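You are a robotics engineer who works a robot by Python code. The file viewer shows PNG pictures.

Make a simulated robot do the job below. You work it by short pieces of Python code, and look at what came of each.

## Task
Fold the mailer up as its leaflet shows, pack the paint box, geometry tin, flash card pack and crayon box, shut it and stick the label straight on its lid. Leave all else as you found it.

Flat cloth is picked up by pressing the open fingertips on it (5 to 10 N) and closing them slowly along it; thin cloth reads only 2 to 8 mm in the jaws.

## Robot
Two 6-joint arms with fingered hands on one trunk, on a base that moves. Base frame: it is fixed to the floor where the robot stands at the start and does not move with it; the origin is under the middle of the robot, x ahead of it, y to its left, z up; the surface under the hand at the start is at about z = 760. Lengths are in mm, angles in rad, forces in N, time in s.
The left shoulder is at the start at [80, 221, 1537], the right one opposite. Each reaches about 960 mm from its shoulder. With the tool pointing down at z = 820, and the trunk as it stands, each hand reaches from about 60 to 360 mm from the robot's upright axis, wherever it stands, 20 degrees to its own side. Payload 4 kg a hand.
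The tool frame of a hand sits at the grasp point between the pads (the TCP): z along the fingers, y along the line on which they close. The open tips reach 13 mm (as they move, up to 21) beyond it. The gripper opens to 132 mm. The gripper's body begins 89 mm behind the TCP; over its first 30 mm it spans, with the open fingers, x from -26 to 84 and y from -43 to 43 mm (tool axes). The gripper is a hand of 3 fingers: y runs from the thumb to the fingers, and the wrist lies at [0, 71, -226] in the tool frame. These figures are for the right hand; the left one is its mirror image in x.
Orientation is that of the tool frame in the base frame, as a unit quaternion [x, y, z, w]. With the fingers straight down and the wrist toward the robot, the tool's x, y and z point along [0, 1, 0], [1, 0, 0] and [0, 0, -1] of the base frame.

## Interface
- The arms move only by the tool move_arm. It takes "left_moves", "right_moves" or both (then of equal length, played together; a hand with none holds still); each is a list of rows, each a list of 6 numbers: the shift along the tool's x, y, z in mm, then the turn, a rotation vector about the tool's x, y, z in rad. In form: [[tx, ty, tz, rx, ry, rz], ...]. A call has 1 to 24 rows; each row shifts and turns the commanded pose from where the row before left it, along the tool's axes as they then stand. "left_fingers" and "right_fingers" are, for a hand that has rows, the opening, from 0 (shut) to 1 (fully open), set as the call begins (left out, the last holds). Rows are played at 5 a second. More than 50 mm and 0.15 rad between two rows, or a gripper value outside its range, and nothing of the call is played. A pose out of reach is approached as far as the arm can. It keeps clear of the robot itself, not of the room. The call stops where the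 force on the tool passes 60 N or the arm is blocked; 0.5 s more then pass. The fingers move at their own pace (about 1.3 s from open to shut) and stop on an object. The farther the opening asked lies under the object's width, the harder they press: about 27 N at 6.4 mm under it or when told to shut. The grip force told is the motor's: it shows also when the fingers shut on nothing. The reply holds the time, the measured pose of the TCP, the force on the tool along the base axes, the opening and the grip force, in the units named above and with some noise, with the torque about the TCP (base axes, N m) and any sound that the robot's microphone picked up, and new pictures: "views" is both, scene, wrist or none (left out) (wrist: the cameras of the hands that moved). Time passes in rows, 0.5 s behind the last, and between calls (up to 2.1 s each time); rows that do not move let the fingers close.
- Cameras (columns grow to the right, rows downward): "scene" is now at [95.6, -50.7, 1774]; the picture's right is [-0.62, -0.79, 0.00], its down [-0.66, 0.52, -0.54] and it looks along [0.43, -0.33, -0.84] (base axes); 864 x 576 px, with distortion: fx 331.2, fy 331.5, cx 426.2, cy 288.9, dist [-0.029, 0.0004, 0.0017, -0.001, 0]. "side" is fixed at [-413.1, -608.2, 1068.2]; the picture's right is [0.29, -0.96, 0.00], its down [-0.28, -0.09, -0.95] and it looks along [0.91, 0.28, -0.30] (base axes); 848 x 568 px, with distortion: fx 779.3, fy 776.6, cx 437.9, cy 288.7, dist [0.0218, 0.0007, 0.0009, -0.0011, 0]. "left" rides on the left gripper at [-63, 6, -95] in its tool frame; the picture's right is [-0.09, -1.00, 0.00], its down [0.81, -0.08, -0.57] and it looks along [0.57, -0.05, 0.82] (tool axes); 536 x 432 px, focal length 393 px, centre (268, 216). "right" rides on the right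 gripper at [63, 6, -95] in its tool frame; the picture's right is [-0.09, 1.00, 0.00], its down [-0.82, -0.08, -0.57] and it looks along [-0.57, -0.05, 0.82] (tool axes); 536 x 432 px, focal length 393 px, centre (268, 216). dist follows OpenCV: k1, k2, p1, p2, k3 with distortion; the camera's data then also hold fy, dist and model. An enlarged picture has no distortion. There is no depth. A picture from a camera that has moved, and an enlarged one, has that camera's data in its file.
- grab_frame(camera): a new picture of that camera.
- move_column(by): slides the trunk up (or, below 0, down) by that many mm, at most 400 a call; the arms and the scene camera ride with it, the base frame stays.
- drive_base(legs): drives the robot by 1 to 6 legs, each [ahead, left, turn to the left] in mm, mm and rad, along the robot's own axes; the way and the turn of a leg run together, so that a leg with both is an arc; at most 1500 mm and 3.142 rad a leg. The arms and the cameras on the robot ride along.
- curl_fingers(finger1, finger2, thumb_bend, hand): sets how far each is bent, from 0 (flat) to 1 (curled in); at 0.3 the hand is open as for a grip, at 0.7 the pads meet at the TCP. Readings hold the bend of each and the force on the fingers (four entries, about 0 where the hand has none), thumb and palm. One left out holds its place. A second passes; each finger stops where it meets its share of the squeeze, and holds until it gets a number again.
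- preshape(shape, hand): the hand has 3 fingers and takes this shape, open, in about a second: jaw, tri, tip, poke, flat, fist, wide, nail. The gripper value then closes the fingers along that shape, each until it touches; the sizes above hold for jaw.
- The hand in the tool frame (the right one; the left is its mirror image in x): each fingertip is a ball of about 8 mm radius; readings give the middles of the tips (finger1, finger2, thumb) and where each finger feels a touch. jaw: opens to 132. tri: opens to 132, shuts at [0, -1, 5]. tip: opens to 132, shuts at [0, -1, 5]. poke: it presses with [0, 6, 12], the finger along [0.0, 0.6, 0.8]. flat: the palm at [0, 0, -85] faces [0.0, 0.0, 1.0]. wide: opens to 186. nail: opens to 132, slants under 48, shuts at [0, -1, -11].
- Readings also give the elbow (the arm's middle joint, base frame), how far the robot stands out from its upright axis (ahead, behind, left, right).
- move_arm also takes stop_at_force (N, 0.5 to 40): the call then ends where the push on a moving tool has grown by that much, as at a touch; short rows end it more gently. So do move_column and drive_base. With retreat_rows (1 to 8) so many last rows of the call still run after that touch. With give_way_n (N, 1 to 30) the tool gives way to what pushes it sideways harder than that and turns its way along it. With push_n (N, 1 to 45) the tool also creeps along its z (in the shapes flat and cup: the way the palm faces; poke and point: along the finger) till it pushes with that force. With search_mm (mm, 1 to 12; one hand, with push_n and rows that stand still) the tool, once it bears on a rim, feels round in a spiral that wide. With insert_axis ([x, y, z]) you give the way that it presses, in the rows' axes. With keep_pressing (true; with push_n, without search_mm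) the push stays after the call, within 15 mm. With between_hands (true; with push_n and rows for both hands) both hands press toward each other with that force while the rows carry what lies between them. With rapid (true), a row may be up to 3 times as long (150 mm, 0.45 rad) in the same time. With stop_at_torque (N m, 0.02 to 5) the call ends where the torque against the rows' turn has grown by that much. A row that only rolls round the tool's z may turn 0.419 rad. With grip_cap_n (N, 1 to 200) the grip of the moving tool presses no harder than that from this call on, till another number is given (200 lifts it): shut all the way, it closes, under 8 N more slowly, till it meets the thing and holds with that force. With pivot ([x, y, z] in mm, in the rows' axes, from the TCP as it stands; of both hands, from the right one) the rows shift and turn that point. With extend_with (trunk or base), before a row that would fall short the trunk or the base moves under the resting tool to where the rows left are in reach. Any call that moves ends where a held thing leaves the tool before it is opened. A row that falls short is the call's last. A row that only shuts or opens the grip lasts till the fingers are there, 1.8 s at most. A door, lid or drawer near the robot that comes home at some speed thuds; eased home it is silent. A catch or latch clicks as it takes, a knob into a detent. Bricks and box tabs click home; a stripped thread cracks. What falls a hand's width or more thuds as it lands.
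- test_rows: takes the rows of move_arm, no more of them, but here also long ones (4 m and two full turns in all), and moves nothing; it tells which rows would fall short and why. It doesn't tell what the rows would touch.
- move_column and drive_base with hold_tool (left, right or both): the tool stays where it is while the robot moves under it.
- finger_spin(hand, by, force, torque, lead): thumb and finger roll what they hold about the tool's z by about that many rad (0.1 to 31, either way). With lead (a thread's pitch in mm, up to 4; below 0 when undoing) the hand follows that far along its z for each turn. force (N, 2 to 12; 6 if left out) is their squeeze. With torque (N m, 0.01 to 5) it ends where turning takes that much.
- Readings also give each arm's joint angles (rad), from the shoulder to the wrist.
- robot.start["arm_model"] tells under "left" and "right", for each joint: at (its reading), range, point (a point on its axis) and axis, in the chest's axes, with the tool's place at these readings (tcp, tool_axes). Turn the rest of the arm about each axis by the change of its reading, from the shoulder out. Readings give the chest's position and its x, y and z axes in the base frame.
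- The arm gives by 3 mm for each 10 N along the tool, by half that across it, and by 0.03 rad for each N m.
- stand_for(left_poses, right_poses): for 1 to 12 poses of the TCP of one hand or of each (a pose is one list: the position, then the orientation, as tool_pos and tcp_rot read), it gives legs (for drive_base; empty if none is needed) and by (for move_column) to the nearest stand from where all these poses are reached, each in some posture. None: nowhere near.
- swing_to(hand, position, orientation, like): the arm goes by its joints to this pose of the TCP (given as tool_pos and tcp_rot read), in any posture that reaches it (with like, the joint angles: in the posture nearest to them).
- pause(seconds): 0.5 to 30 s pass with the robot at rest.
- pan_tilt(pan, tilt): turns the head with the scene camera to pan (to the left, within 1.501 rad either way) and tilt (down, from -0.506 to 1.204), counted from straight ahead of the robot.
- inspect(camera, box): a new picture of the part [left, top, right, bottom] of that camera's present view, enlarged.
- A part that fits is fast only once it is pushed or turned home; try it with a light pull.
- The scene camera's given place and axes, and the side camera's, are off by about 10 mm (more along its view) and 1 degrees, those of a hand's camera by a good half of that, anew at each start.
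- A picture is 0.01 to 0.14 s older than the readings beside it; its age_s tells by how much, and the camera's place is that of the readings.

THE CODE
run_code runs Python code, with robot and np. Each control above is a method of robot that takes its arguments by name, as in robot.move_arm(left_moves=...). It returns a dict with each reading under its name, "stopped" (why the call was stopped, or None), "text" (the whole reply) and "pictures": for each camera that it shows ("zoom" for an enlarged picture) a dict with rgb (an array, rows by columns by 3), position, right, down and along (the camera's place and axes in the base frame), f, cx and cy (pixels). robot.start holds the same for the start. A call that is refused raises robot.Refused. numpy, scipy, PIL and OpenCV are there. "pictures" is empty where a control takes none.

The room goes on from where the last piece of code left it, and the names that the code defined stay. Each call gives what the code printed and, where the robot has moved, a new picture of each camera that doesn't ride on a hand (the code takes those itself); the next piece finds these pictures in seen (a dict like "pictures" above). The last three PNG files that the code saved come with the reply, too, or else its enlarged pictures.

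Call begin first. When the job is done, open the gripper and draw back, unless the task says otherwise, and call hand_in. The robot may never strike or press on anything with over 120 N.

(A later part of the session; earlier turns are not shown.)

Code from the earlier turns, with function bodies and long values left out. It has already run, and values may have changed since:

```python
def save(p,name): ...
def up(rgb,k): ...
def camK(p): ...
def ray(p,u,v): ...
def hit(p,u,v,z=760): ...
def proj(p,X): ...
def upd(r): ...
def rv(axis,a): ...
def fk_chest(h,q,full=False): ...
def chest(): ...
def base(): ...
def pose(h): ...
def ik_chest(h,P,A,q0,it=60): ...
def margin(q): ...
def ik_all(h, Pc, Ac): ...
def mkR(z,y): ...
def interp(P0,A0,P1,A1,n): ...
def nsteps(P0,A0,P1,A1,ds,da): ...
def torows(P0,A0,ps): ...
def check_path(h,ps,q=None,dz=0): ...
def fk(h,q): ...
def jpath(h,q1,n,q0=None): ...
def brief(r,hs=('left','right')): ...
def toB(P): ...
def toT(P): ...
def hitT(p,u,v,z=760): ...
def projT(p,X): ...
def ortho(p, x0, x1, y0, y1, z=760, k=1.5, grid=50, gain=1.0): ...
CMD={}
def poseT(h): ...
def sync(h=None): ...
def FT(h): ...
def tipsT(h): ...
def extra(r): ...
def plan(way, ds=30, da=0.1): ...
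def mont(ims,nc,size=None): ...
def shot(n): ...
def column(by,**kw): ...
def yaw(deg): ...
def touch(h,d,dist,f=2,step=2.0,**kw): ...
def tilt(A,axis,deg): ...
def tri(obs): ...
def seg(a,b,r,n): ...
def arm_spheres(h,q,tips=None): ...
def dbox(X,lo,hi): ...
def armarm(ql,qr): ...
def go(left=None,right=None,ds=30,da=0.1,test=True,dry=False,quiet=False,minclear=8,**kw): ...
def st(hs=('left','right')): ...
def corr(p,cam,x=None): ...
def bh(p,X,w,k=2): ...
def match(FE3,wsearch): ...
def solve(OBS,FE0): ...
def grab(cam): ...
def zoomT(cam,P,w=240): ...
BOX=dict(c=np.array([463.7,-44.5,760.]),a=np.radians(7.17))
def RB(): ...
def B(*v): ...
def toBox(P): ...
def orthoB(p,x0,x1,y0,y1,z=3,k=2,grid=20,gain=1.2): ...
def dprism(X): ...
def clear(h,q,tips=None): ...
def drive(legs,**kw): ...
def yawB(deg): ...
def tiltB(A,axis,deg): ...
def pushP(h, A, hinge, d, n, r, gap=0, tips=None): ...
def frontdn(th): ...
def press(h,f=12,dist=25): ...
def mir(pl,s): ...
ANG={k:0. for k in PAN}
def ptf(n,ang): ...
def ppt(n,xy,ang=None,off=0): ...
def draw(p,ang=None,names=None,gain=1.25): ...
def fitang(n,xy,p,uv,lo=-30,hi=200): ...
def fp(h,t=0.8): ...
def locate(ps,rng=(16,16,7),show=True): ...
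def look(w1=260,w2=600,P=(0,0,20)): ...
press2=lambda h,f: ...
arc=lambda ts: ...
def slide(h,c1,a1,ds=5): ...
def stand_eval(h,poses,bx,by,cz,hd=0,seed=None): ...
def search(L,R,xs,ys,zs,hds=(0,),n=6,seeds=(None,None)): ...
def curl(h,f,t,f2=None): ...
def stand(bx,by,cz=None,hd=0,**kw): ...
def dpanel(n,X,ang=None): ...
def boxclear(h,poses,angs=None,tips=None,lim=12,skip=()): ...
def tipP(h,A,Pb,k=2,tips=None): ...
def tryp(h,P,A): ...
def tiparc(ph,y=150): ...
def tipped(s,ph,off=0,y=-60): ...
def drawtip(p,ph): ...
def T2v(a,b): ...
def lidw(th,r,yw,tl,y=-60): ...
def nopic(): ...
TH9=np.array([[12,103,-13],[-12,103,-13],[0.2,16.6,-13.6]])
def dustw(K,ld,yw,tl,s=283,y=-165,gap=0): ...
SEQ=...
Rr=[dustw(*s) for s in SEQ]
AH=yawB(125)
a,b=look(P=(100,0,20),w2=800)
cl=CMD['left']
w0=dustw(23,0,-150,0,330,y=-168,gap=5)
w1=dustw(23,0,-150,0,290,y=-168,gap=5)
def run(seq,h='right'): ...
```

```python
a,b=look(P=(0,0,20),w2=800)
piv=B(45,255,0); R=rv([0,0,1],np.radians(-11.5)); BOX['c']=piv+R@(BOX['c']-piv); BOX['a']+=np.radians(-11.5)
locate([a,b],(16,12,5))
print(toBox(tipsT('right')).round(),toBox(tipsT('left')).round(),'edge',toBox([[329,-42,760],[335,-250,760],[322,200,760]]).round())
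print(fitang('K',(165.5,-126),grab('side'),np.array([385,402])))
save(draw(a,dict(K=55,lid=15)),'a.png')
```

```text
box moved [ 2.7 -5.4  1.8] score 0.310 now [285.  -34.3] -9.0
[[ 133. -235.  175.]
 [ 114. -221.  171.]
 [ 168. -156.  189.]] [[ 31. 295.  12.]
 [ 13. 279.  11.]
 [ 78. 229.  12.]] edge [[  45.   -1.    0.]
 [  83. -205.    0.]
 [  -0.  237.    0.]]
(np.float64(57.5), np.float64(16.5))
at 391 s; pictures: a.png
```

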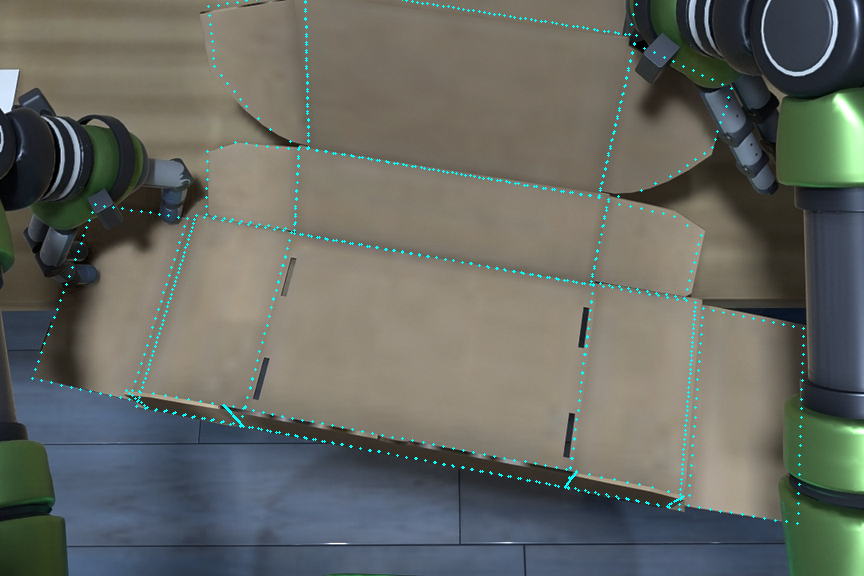

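```python
go(right=[dustw(55,15,-128,10,282,-170),dustw(45,10,-135,5,284,-170),dustw(35,4,-140,0,288,-170),dustw(27,0,-142,0,292,-170)],ds=8,da=0.05,quiet=True); print(fp('right'))
w=dustw(27,0,-142,0,335,-175,gap=4); go(right=[w,(w[0]+[0,0,110],w[1])],ds=12,quiet=True)
upd(robot.preshape(shape='jaw',hand='right'))
a,b=look(w2=800); locate([a,b],(8,8,3))
AP=yawB(-90)
go(right=[([330,-210,930],yaw(-110)),(B(-135,-70,130),AP),B(-135,-70,40)],right_fingers=0.35,dry=True)
nopic()
```

```text
F=[0.6, -0.9, 0.0] ff=[0.1, 0.0, 0.0]
box moved [-1.  -1.  -0.2] score 0.536 now [283.9 -35.1] -9.2
right min margin 0.14 at row 16/20 [-0.67 -0.54  0.    2.42  0.45 -1.34  2.44] end [-0.82 -0.57  0.    2.16  0.43 -1.02  2.43]
right clearance {'leaf': 377, 'cab': 21, 'wall': 332, 'table': 170}
arm-arm 165
every row is in reach
at 401 s; pictures: scene, side, n.png
```

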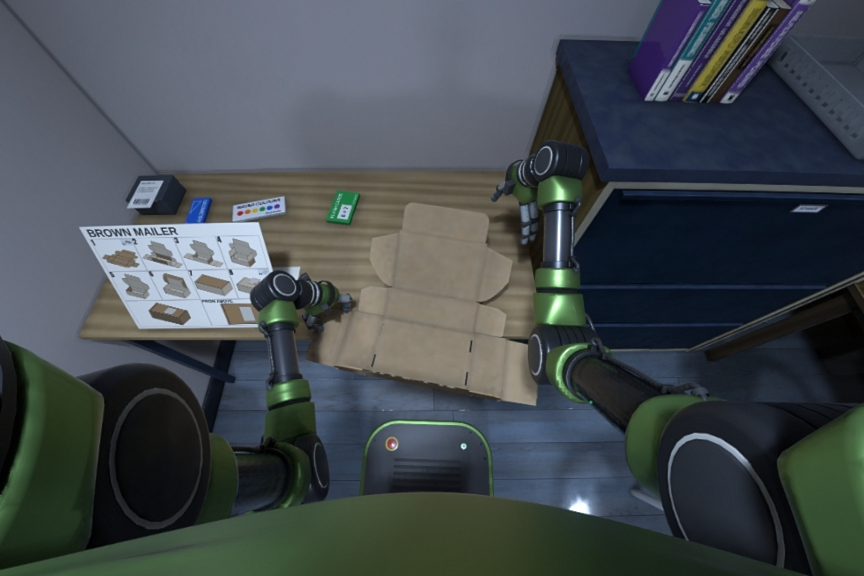

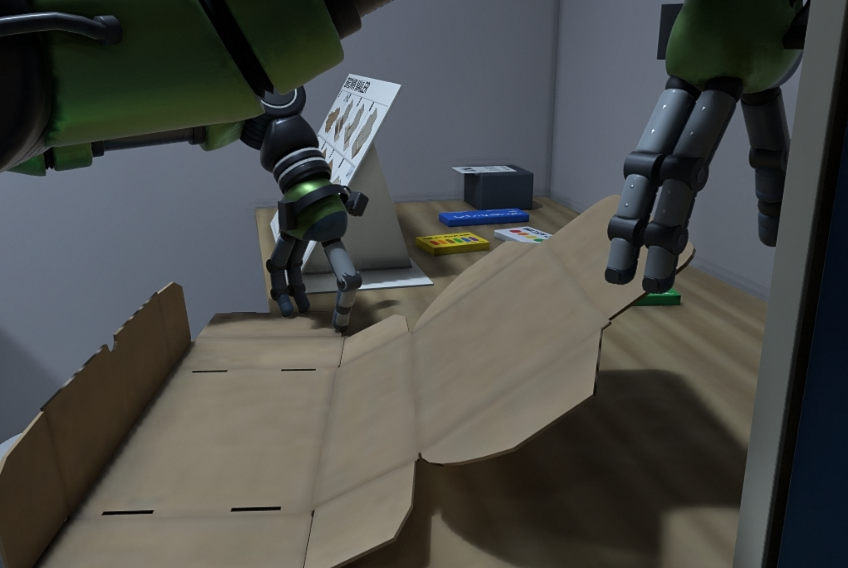

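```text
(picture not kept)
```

```python
ANG.update(K=28,lid=0,DR=12)
go(right=[([330,-210,930],yaw(-110)),(B(-135,-70,130),AP),B(-128,-70,36)],right_fingers=0.35,quiet=True)
piv=B(25,285,0); P0=B(-82.5-1.5-24,-70,36); A0=AP
W=[]
for d in np.linspace(0,11,6):
    R=rv([0,0,1],np.radians(d)); W.append((piv+R@(P0-piv),R@A0))
go(right=W[:4],ds=5,quiet=True); print(fp('right'))
go(right=W[4:],ds=5,quiet=True); print(fp('right'))
go(right=[CMD['right'][0]+[-25,0,0]],ds=8,quiet=True)
R=rv([0,0,1],np.radians(9)); BOX['c']=piv+R@(BOX['c']-piv); BOX['a']+=np.radians(9)
a,b=look(w2=800); locate([a,b],(16,12,5)); nopic()
```

```text
F=[-1.0, -0.6, -0.1] ff=[1.6, 0.0, 0.0]
F=[-1.3, 0.6, -1.0] ff=[1.1, 0.0, 0.1]
box moved [ 3.5 -0.7  0.5] score 0.461 now [331.6 -43.4] 0.3
at 414 s; pictures: scene, side, n.png
```

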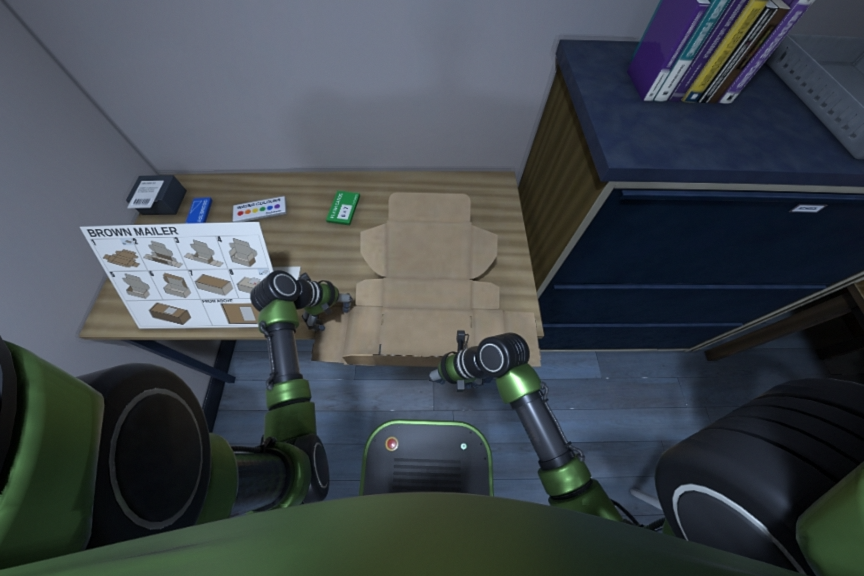

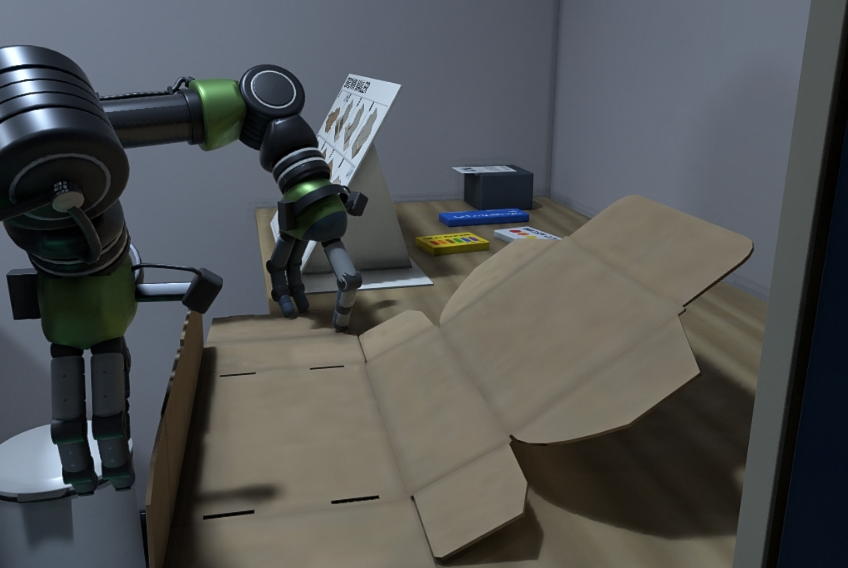

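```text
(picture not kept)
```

```python
sync('left'); go(left=[CMD['left'][0]+[0,0,60]],ds=10,quiet=True)
def push_front(h,X,Yc,ang=1.7,z=40):
    s=1 if h=='left' else -1
    A=tilt(yaw(s*90+ang+s*4.6),[0,1,0],-10)
    x0=BOX['c'][0]-82.5-55
    go(**{h:[([x0,Yc,760+z],A)],h+'_fingers':1},ds=15,quiet=True); upd(robot.pause(seconds=0.6))
    go(**{h:[[X-82.5-1.5-16,Yc,760+z]]},ds=6,quiet=True); print(fp(h))
    go(**{h:[CMD[h][0]+[-25,0,0]]},ds=10,quiet=True)
    BOX['c']=np.array([X,BOX['c'][1],760.]); BOX['a']=np.radians(ang)
push_front('right',414,-43)
go(right=[CMD['right'][0]+[0,0,100],([400,-200,920],yaw(-125))],quiet=True)
a,b=look(w2=800); locate([a,b],(16,12,5))
L=[(B(0,252,17),yawB(150))]
def lidw(th,r,yw,tl,y=-50):
    A=tiltB(yawB(yw),[0,1,0],-tl); t=np.radians(th)
    return (tipP('right',A,(82.5+r*np.cos(t),y,1.5+r*np.sin(t)),tips=TH9),A)
WA=[lidw(28,345,-150,0),lidw(26,304,-150,0),lidw(35,298,-148,0),lidw(43,295,-143,3),lidw(51,292,-138,8),lidw(65,288,-132,16)]
WB=[lidw(65,288,-132,16),lidw(80,285,-128,20),lidw(95,283,-125,22),lidw(110,282,-120,22),lidw(125,281,-115,18),lidw(145,280,-110,10)]
o=search(L,WA,(-40,0,40,80),(-60,0,60),(1280,1340,1400),n=3)
o=search(L,WB,(-200,-150,-100,-50),(-60,0,60),(1340,1400,1460,1520),n=4); nopic()
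```

```text
!! time_s: 414.5 []
F=[-0.6, -0.0, -0.3] ff=[0.1, 0.0, 0.2]
box moved [-2.   0.2 -0.9] score 0.445 now [412.  -43.3] 0.8
[0.29, 40.0, 60.0, 1400.0, 0.0, 0.29, 0.39, 119.0, 180.0]
[0.29, 40.0, 0.0, 1400.0, 0.0, 0.59, 0.29, 102.0, 175.0]
[0.29, 0.0, 0.0, 1340.0, 0.0, 0.48, 0.29, 107.0, 227.0]
[0.56, -200.0, -60.0, 1460.0, 0.0, 0.7, 0.57, 232.0, 116.0]
[0.55, -150.0, -60.0, 1520.0, 0.0, 0.59, 0.6, 209.0, 115.0]
[0.55, -200.0, 0.0, 1460.0, 0.0, 0.65, 0.62, 217.0, 115.0]
[0.55, -200.0, -60.0, 1400.0, 0.0, 0.69, 0.55, 218.0, 118.0]
at 426 s; pictures: scene, side, n.png
```

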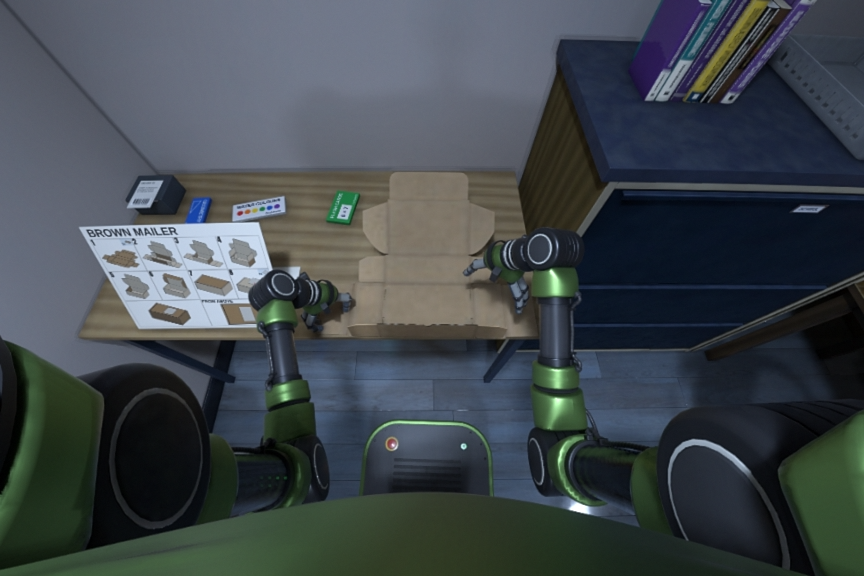

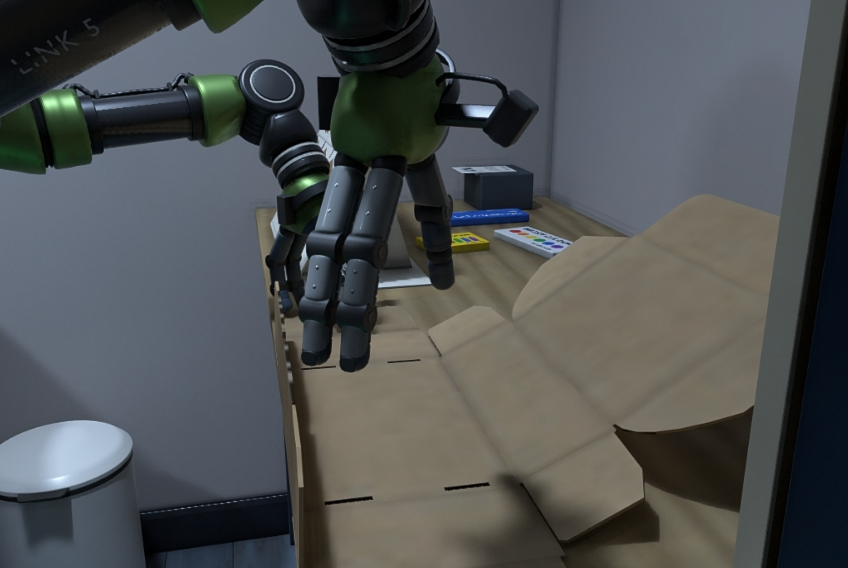

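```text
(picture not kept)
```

```python
go(left=[(B(0,240,110),yawB(135))],right=[(B(150,-120,200),yawB(-130))],left_fingers=0.9,quiet=True)
stand(20,0,1370,hold_tool='both')
go(left=[(B(0,256,60),yawB(150)),B(0,256,32)],quiet=True,ds=15)
press('left',28); print(toBox(tipsT('left')).round())
curl('right',0,0.9)
go(right=[lidw(45,370,-145,0)],quiet=True)
a,b=look(P=(100,0,20),w2=800); locate([a,b],(8,6,3))
sd=zoomT('side',B(250,0,100),500); sc=zoomT('scene',B(300,-40,130),200)
save(mont([draw(sd,dict(K=28,lid=1)),draw(sc,dict(K=28,lid=1))],2,(750,500)),'a.png')
```

```text
base [21.7 -0. ] -0.003
  !! time_s: 437.1 []
t=443 | l P=[408.3, 213.0, 775.3] d=[0.9, 0.3, 10.2] F=[-2.1, 1.3, 25.8] op=120.1 ff=[1.7, 14.1, 10.3] m=0.54
[[-52. 300.  10.]
 [-65. 280.  11.]
 [ 60. 222.  11.]]
right tips [[11.6, 102.5, -13.1], [-12.9, 104.6, -13.5], [0.2, 16.3, -14.3]]
box moved [-0.5 -0.8  0.2] score 0.474 now [411.5 -44.1] 1.0
at 448 s; pictures: scene, side, a.png
```

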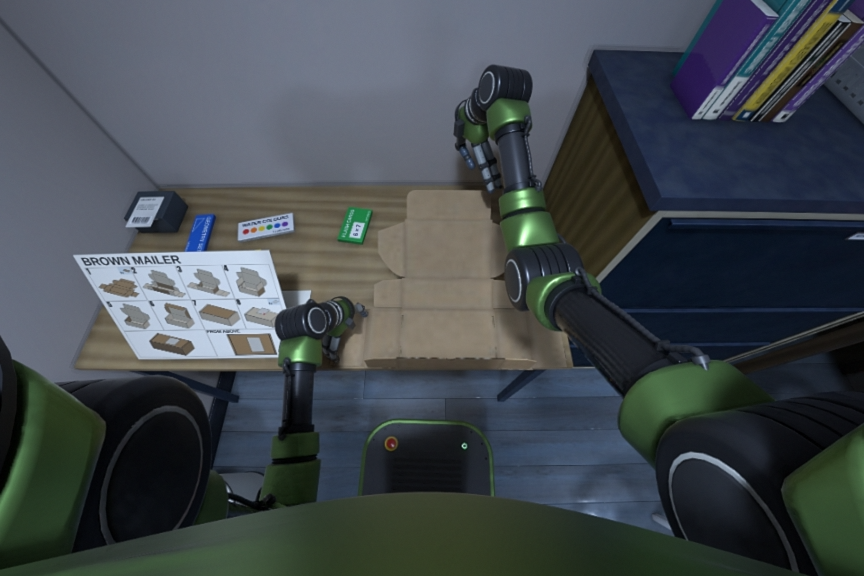

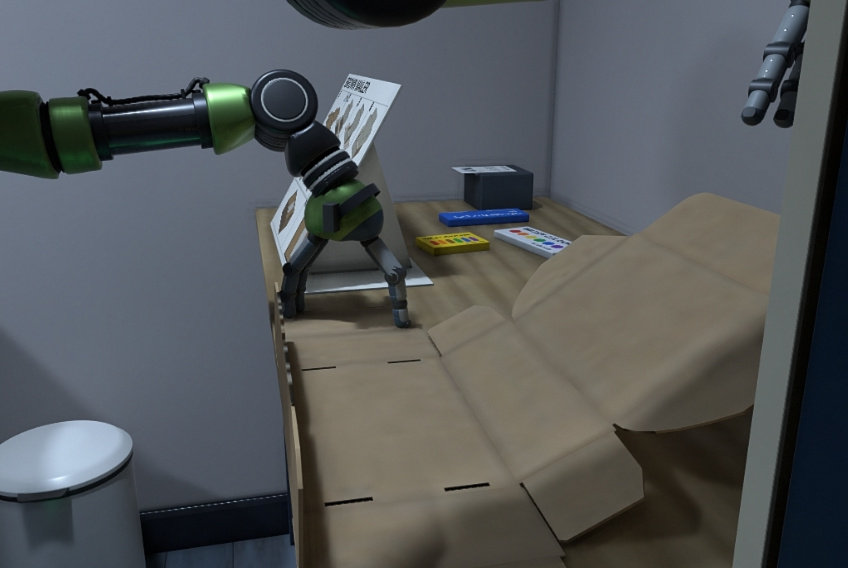

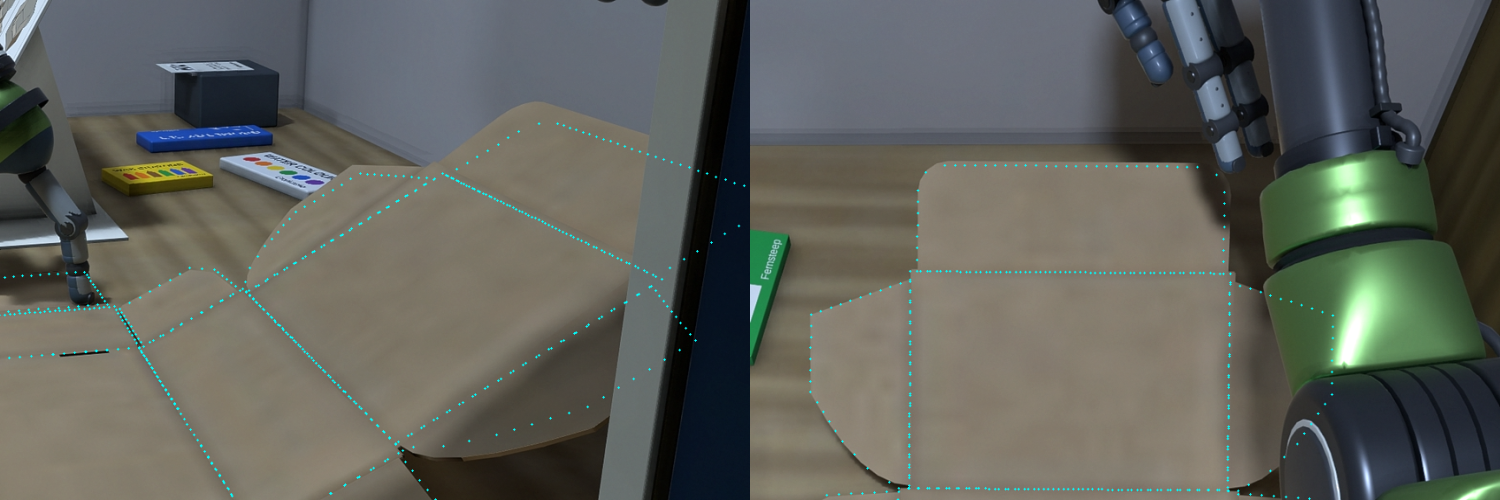

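```python
ANG.update(DR=0,tuck=10,lid=1)
def tk(s,off,yw=-152):
    A=yawB(yw); return (tipP('right',A,ppt('tuck',(s,-50),off=off),tips=TH9),A)
go(right=[tk(432,-15)],ds=15,quiet=True); go(right=[tk(391,-15)],ds=5,quiet=True); print(fp('right'))
P=toBox(tipsT('right')[2]); print(np.hypot(P[0]-82.5,P[2]-1.5), np.degrees(np.arctan2(P[2]-1.5,P[0]-82.5)))
go(right=[lidw(35,301,-149,0),lidw(43,296,-144,3)],ds=10,da=0.05,quiet=True); print(fp('right',0.5))
go(right=[lidw(51,292,-138,8),lidw(65,288,-132,16)],ds=10,da=0.05,quiet=True); print(fp('right',0.5),fp('left',0.5))
cl,cr=CMD['left'],CMD['right']
stand(20,0,1450,hold_tool='both'); stand(-170,-40,hold_tool='both')
upd(robot.pause(seconds=0.6)); st(); print((poseT('left')[0]-cl[0]).round(1),(poseT('right')[0]-cr[0]).round(1))
a,b=look(P=(60,0,80),w2=800); locate([a,b],(8,6,3))
WB=[lidw(72,286,-130,18),lidw(80,285,-128,20),lidw(95,283,-125,22),lidw(110,281,-120,22),lidw(125,279,-115,18),lidw(135,278,-112,14),lidw(147,277,-110,10)]
go(right=WB,dry=True,ds=45)
KK=[58,65,80,96,112,122,134]
boxclear('right',WB,[dict(K=k,lid=20,tuck=12) for k in KK],tips=TH9)
boxclear('left',[CMD['left']]*7,[dict(K=k,lid=20,tuck=12) for k in KK],skip=('IL','TL','SL')); nopic()
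```

```text
F=[0.0, -0.9, 0.3] ff=[0.0, 0.0, 0.0]
309.9932669033651 28.05844536976171
F=[0.1, 0.6, -0.1] ff=[0.0, 0.1, 0.2]
F=[0.5, 0.2, -0.6] ff=[0.0, 0.0, 0.8] F=[-0.7, 1.1, 24.5] ff=[3.0, 9.9, 10.8]
base [-173.8  -37.8] -0.004
t=468 | l P=[410.7, 211.8, 774.9] d=[1.8, 1.3, 1.0] F=[-2.3, -0.4, 4.4] op=118.1 ff=[2.3, 2.2, 2.7] m=0.74 | r P=[631.2, -77.4, 1011.2] d=[0.7, 1.0, -0.1] F=[0.3, -0.9, -0.3] op=70.5 ff=[0.0, 0.0, 0.9] m=0.71
[ 3.3 -0.9  9.8] [ 0.5  0.5 -1.3]
box moved [-0.8  0.  -0.4] score 0.436 now [410.8 -44.1] 0.6
right min margin 0.54 at row 8/12 [-0.33 -0.02  0.    2.03  0.44 -1.24  2.24] end [-0.37 -0.16  0.    1.97  0.5  -1.21  2.18]
right clearance {'leaf': 380, 'cab': 173, 'wall': 325, 'table': 232}
arm-arm 217
every row is in reach
right near box: {'f1:tuck': (-4, 3), 'th:tuck': (-6, 2), 'f2:tuck': (-6, 5)}
left near box: {'th:eKL': (9, 6)}
at 468 s; pictures: scene, side, n.png
```

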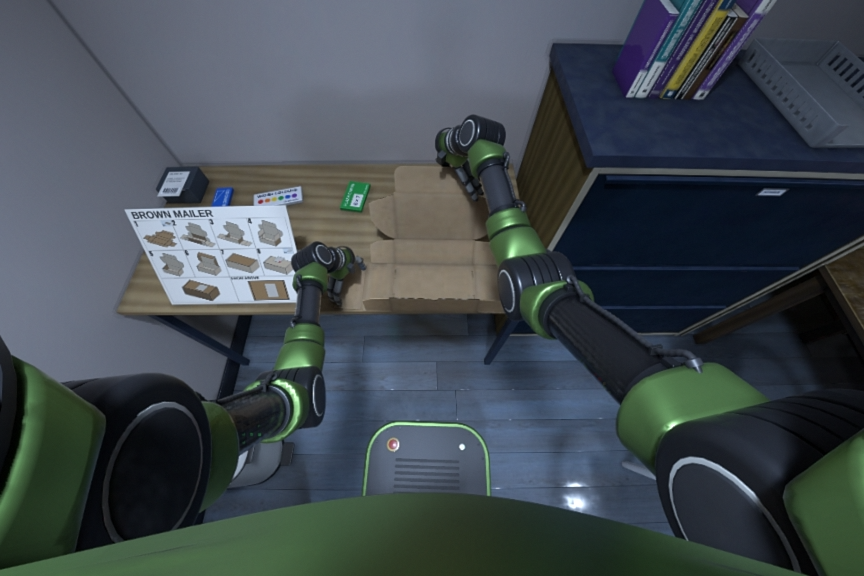

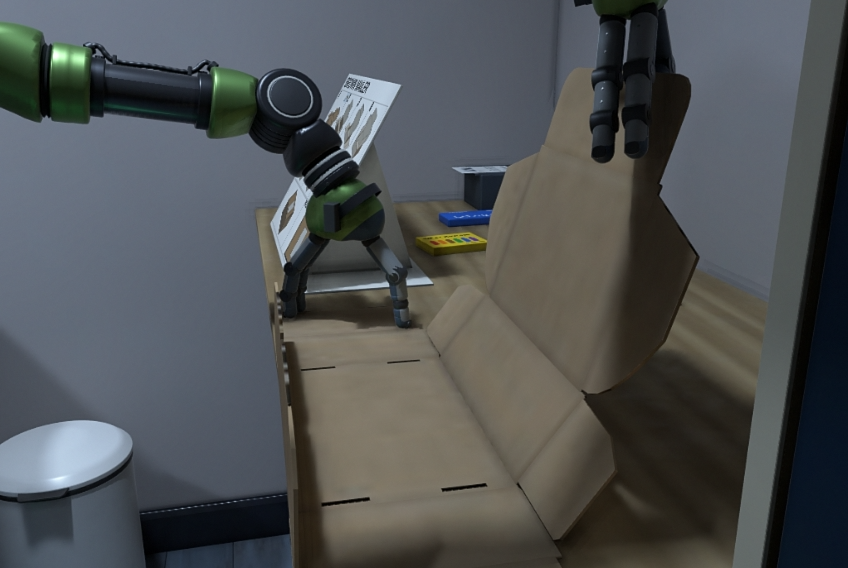

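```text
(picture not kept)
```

```python
press2('left',28); press2('left',28); st(['left'])
WB=[lidw(72,288,-133,16),lidw(80,288,-135,18),lidw(95,288,-137,20),lidw(110,288,-138,18),lidw(125,287,-138,14),lidw(135,286,-138,10),lidw(145,286,-138,6)]
boxclear('right',WB,[dict(K=k,lid=20,tuck=12) for k in KK],tips=TH9)
ims=[]
for w in (WB[:3],WB[3:5],WB[5:]):
    go(right=w,ds=12,da=0.05,quiet=True); print(fp('right',0.5),fp('left',0.5)); ims.append(grab('side'))
save(mont([draw(ims[1],dict(K=112,lid=20),['base','K','lid','tuck']),draw(ims[2],dict(K=130,lid=20),['base','K','lid','tuck'])],2,(750,502)),'a.png')
```

```text
t=472 | l P=[412.2, 212.0, 774.7] d=[3.2, 1.5, 11.6] F=[-4.1, -3.5, 25.9] op=117.9 ff=[10.8, 3.4, 11.7] m=0.75
right near box: {'f1:tuck': (1, 4), 'th:tuck': (-5, 1)}
F=[0.9, -1.5, -0.2] ff=[0.1, 0.0, 0.8] F=[-4.1, -1.3, 26.3] ff=[9.7, 3.5, 12.8]
F=[0.8, 0.0, 0.2] ff=[0.0, 0.1, 0.5] F=[-4.1, -0.9, 24.9] ff=[9.4, 4.0, 11.8]
F=[-0.3, -0.2, 0.6] ff=[0.0, 0.0, 0.6] F=[-2.8, -0.7, 24.6] ff=[9.1, 4.2, 11.3]
at 484 s; pictures: scene, side, a.png
```

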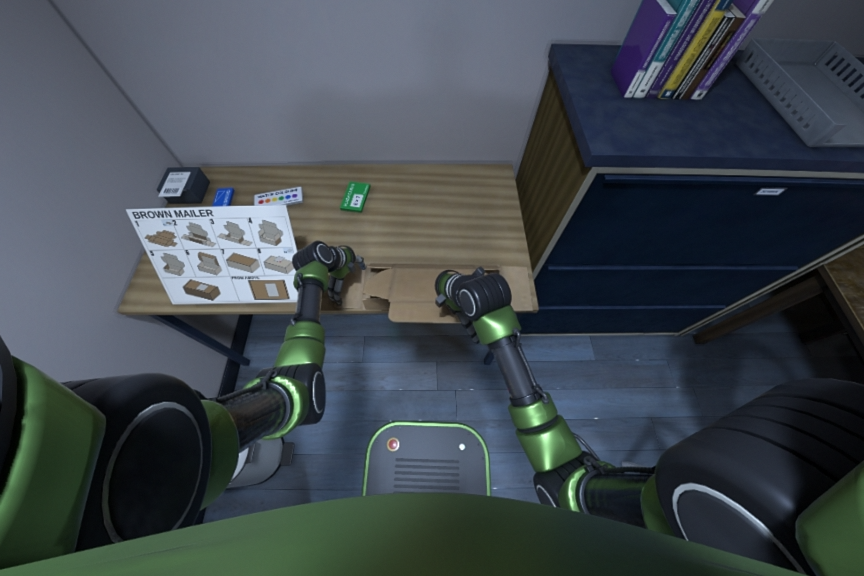

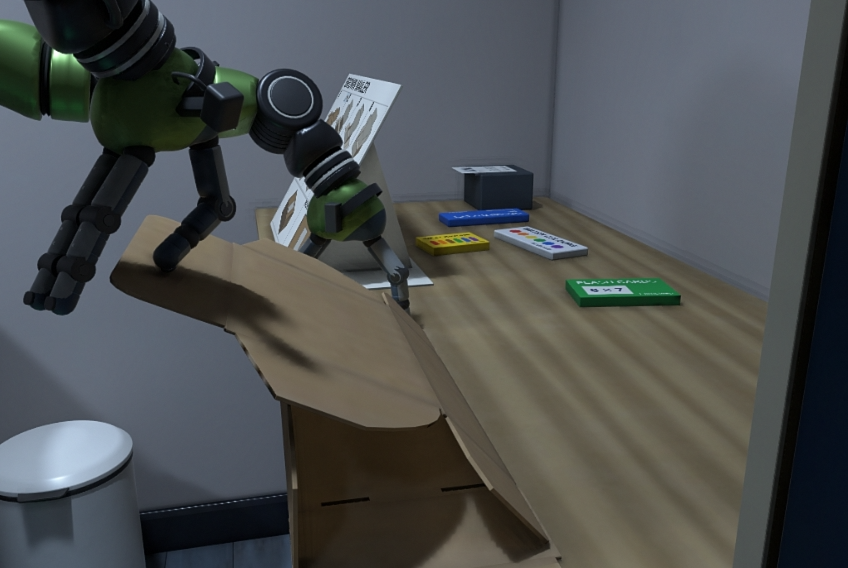

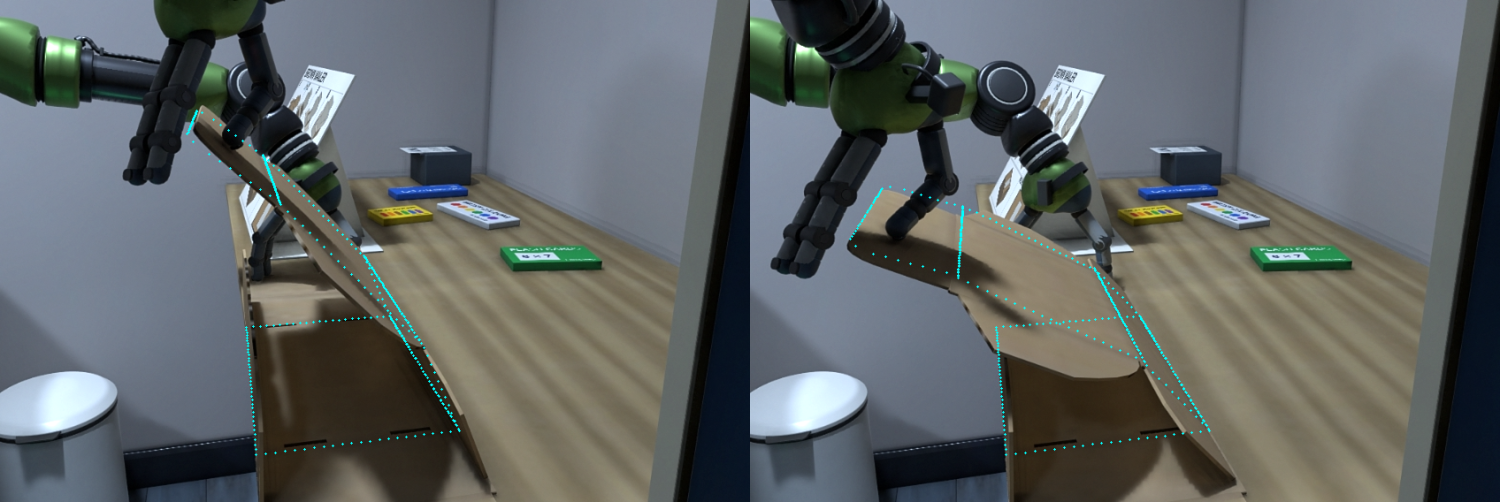

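```python
go(right=[lidw(135,286,-138,10),lidw(122,287,-138,14),lidw(108,290,-138,18),lidw(95,292,-137,20),lidw(86,294,-135,18)],ds=14,da=0.05,quiet=True); print(fp('right',0.5))
go(right=[lidw(86,350,-135,18)],ds=14,quiet=True)
upd(robot.pause(seconds=3))
a,b=look(P=(60,0,80),w2=800); locate([a,b],(8,6,3))
ANG.update(K=95,lid=3,tuck=5,F=87)
save(draw(grab('side'),names=['base','F','K','lid','tuck','DR','eKR']),'a.png')
```

```text
F=[0.3, -0.3, -0.6] ff=[0.1, 0.0, 0.1]
box moved [ 0.2  0.3 -0.1] score 0.437 now [410.9 -43.9] 0.6
at 495 s; pictures: scene, side, a.png
```

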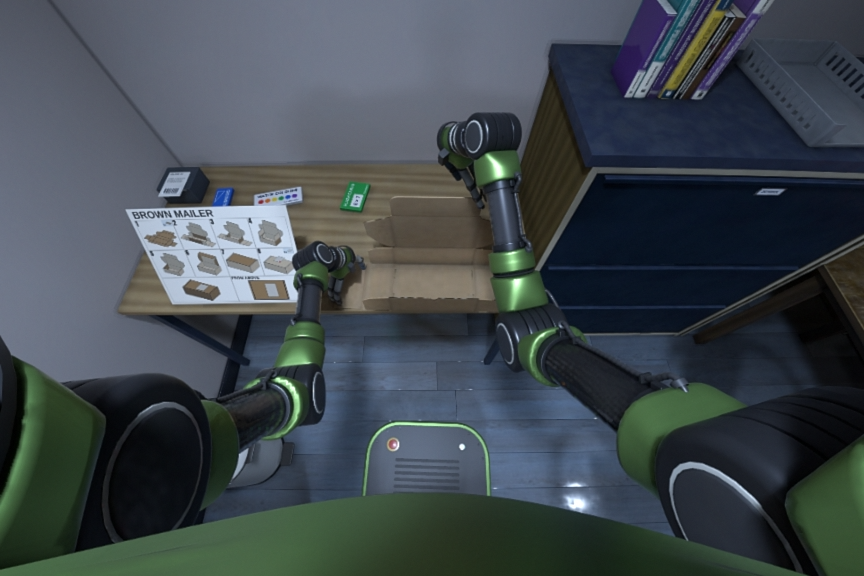

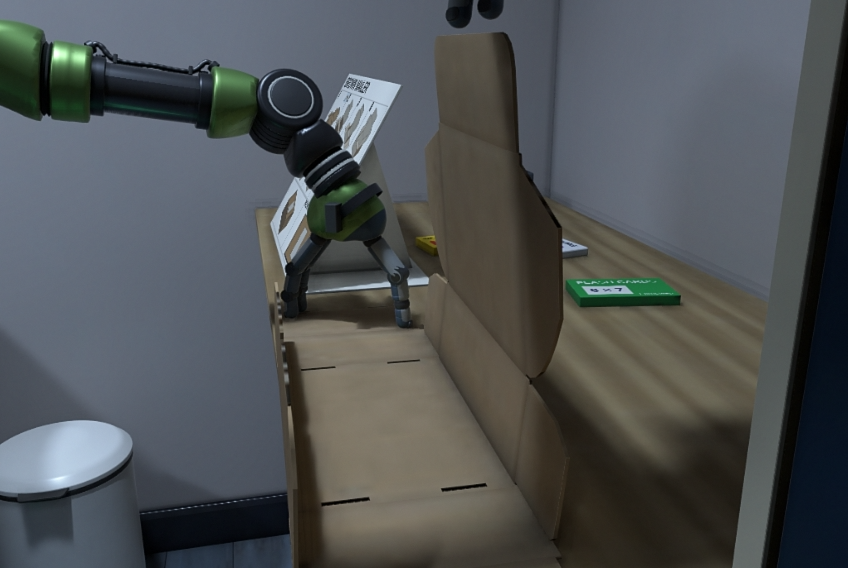

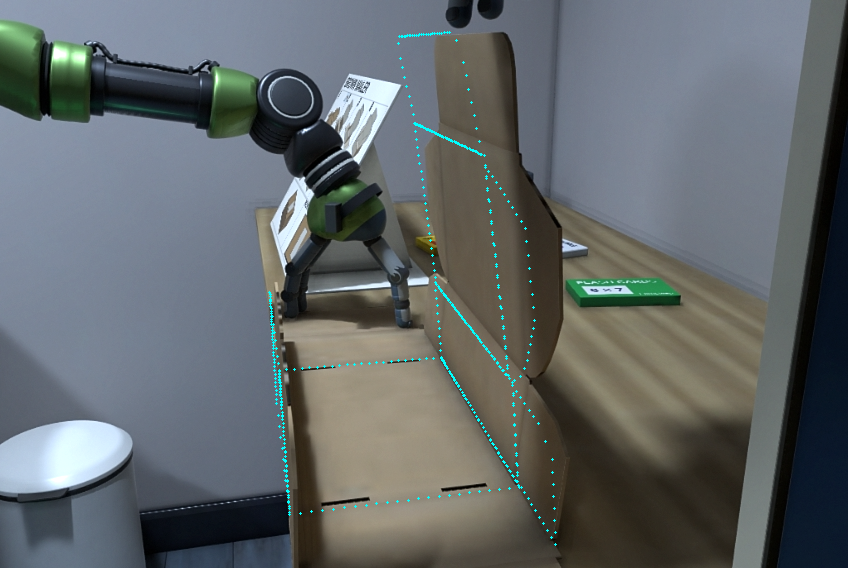

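```python
go(right=[lidw(82,350,-135,18),lidw(84,292,-135,18)],ds=14,quiet=True)
go(right=[lidw(95,288,-137,20),lidw(110,288,-138,18),lidw(125,287,-138,14),lidw(135,286,-138,10),lidw(145,286,-138,6),lidw(150,286,-138,4)],ds=16,da=0.06,quiet=True); print(fp('right',2))
go(right=[lidw(135,286,-138,10),lidw(122,287,-138,14),lidw(108,290,-138,18),lidw(95,292,-137,20),lidw(88,294,-135,18)],ds=16,da=0.06,quiet=True); print(fp('right',0.5))
go(right=[lidw(88,360,-135,18)],ds=14,quiet=True)
upd(robot.pause(seconds=3))
ANG.update(K=91,lid=4,tuck=5,F=87)
save(draw(grab('side'),names=['base','F','K','lid','tuck','DR','eKR']),'a.png')
```

```text
F=[1.4, 0.6, 0.3] ff=[0.0, 0.0, 0.8]
F=[0.6, -0.1, -0.5] ff=[0.2, 0.0, 0.0]
at 514 s; pictures: scene, side, a.png
```

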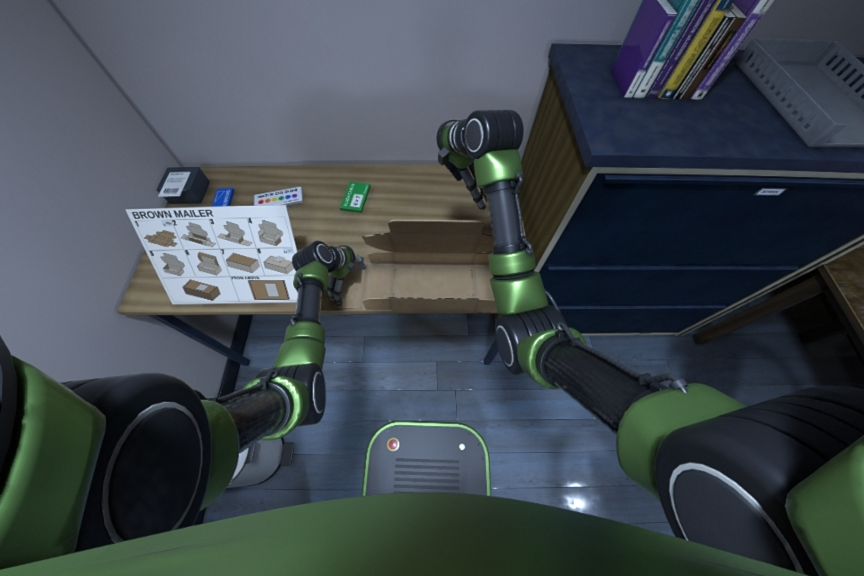

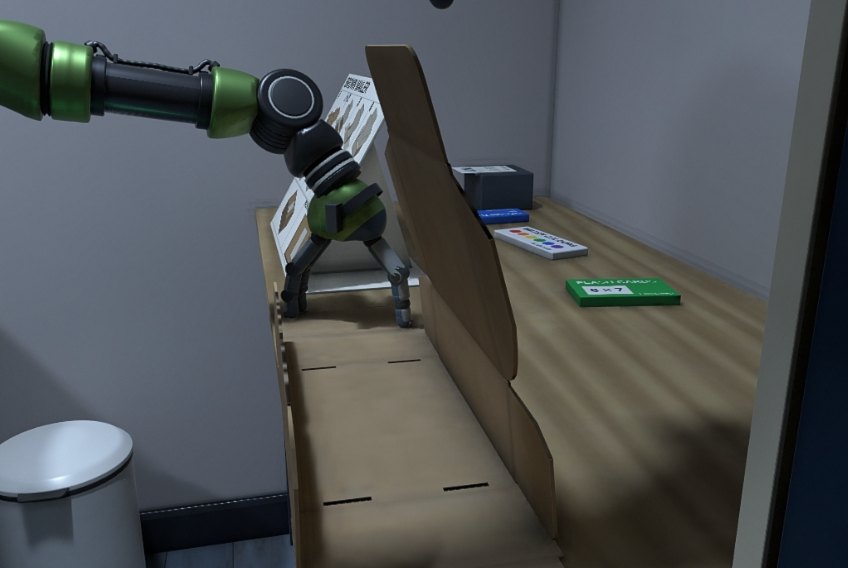

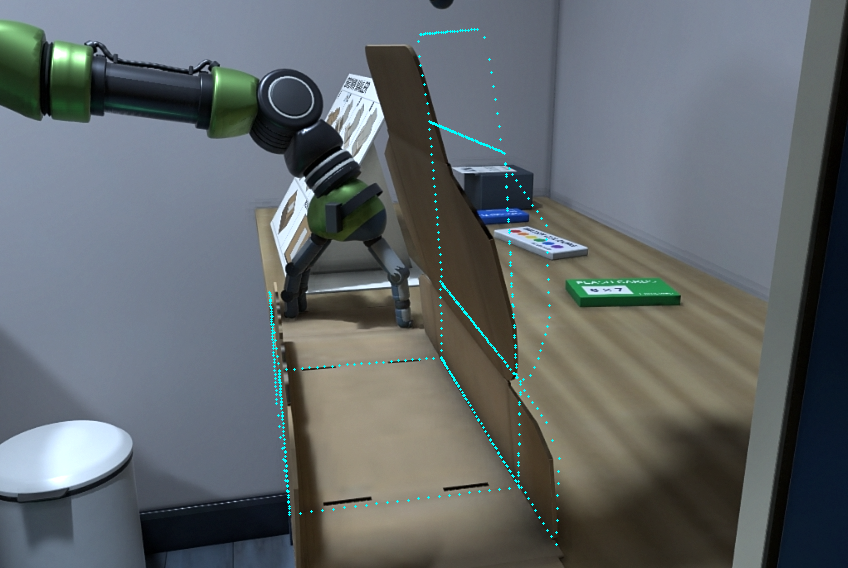

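```python
upd(robot.preshape(shape='jaw',hand='right')); JAW=np.array([[12,74,5],[-12,74,5],[0,-75,4.]])
A=tiltB(yawB(-135),[0,1,0],-15)
def thw(th,r,y=-40): t=np.radians(th); return (tipP('right',A,(82.5+r*np.cos(t),y,1.5+r*np.sin(t)),tips=JAW),A)
go(right=[thw(100,365),thw(116,350),thw(114,295)],right_fingers=1,quiet=True)
go(right=[thw(t,295) for t in (105,95,88,82)],ds=12,quiet=True); print(fp('right'))
go(right=[thw(t,295) for t in (90,100,112)],ds=12,quiet=True)
upd(robot.pause(seconds=1))
save(draw(grab('side'),names=['base','F','K','lid','tuck','DR','eKR']),'a.png')
```

```text
F=[-0.5, -0.3, 0.8] ff=[0.0, 0.0, 0.2]
at 527 s; pictures: scene, side, a.png
```

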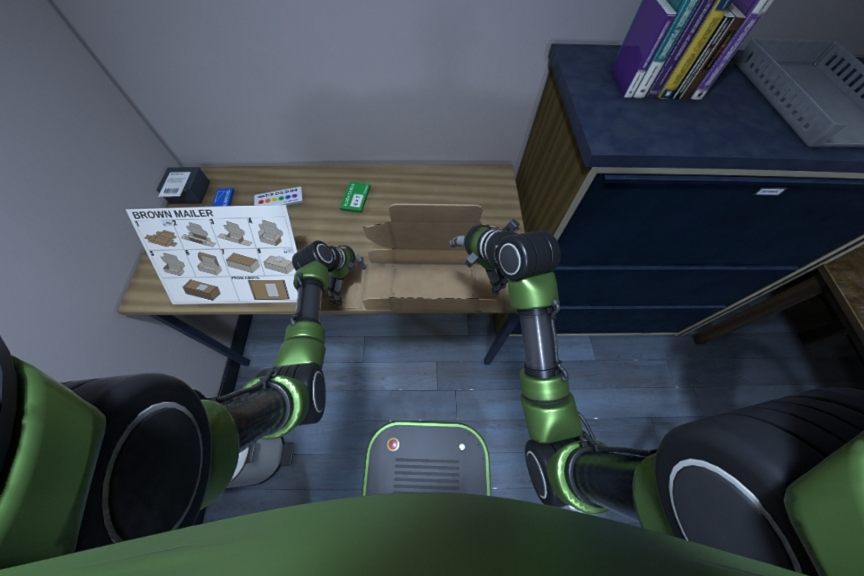

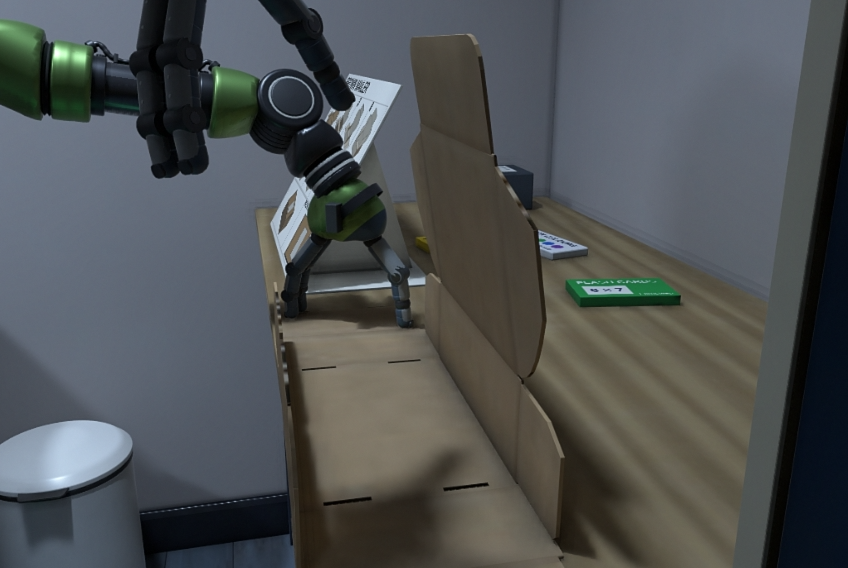

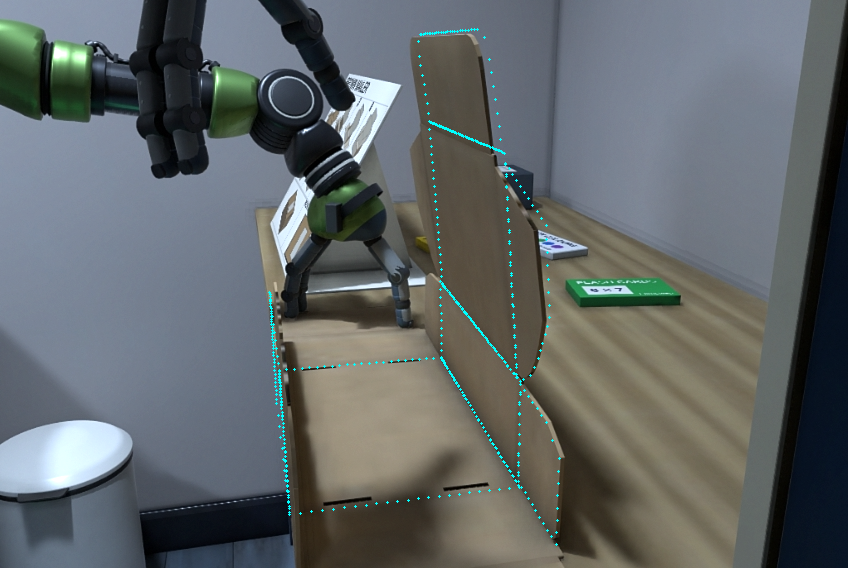

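```python
ANG.update(K=91,lid=6,tuck=3,F=88)
def earw(h,which,ph,r=57,z=54,yw=140,gap=0):
    s=1 if h=='left' else -1; f=-1 if which=='F' else 1; t=np.radians(ph)
    d=np.array([-f*np.sin(t),s*np.cos(t),0]); n=np.array([f*np.cos(t),s*np.sin(t),0])
    A=yawB(s*yw); tips=JAW*[-s,1,1]
    return (tipP(h,A,np.array([f*82.5,s*126,z])+d*r+n*(10+gap),tips=tips),A)
sync('left'); go(left=[CMD['left'][0]+[0,0,40]],ds=10,quiet=True)
go(left=[B(-10,250,125),(B(-18,45,125),yawB(95))],right=[(B(-90,-150,260),yawB(-135)),(B(-150,-230,140),yawB(-140))],left_fingers=0.6,quiet=True)
stand(-120,-43,1430,hold_tool='both')
go(left=[B(-18,45,32)],ds=20,quiet=True); press('left',20)
PH=[0,15,30,45,60,75,90,105,118,128]
W=[earw('right','F',p) for p in PH]; w0=earw('right','F',0,gap=14)
boxclear('right',W,[dict(eFR=p) for p in PH],lim=8)
boxclear('left',[CMD['left']],skip=('base',),lim=15)
go(right=[(w0[0]+[0,0,60],w0[1]),w0]+W,dry=True,ds=45)
W2=[earw('right','K',p) for p in PH]
boxclear('right',W2,[dict(eKR=p,eFR=90) for p in PH],lim=8)
go(right=W2,dry=True,ds=45)
```

```text
base [-115.3  -45.1] -0.004
  !! time_s: 539.4 []
t=544 | l P=[391.9, -0.3, 776.9] d=[-1.7, -0.1, 8.4] F=[-4.2, 0.6, 17.7] op=79.3 ff=[5.8, 6.4, 5.5] m=0.71
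right near box: {'th:eFR': (-4, 3)}
left near box: {'cam:lid': (5, 0)}
right min margin 0.41 at row 1/13 [ 0.23 -0.37  0.    2.15  0.56 -1.37  2.2 ] end [-0.09 -0.19  0.    1.83  0.44 -1.09  2.43]
right clearance {'leaf': 462, 'cab': 111, 'wall': 559, 'table': 140}
arm-arm 82
every row is in reach
right near box: {'th:eKR': (-7, 0), 'body:DR': (7, 0), 'palm:DR': (4, 0)}
right min margin 0.50 at row 1/14 [ 0.19 -0.23  0.    2.06  0.55 -1.39  2.26] end [-0.08 -0.02  0.    1.67  0.44 -1.1   2.42]
right clearance {'leaf': 462, 'cab': 9, 'wall': 443, 'table': 140}
arm-arm 92
every row is in reach
at 544 s; pictures: scene, side
```

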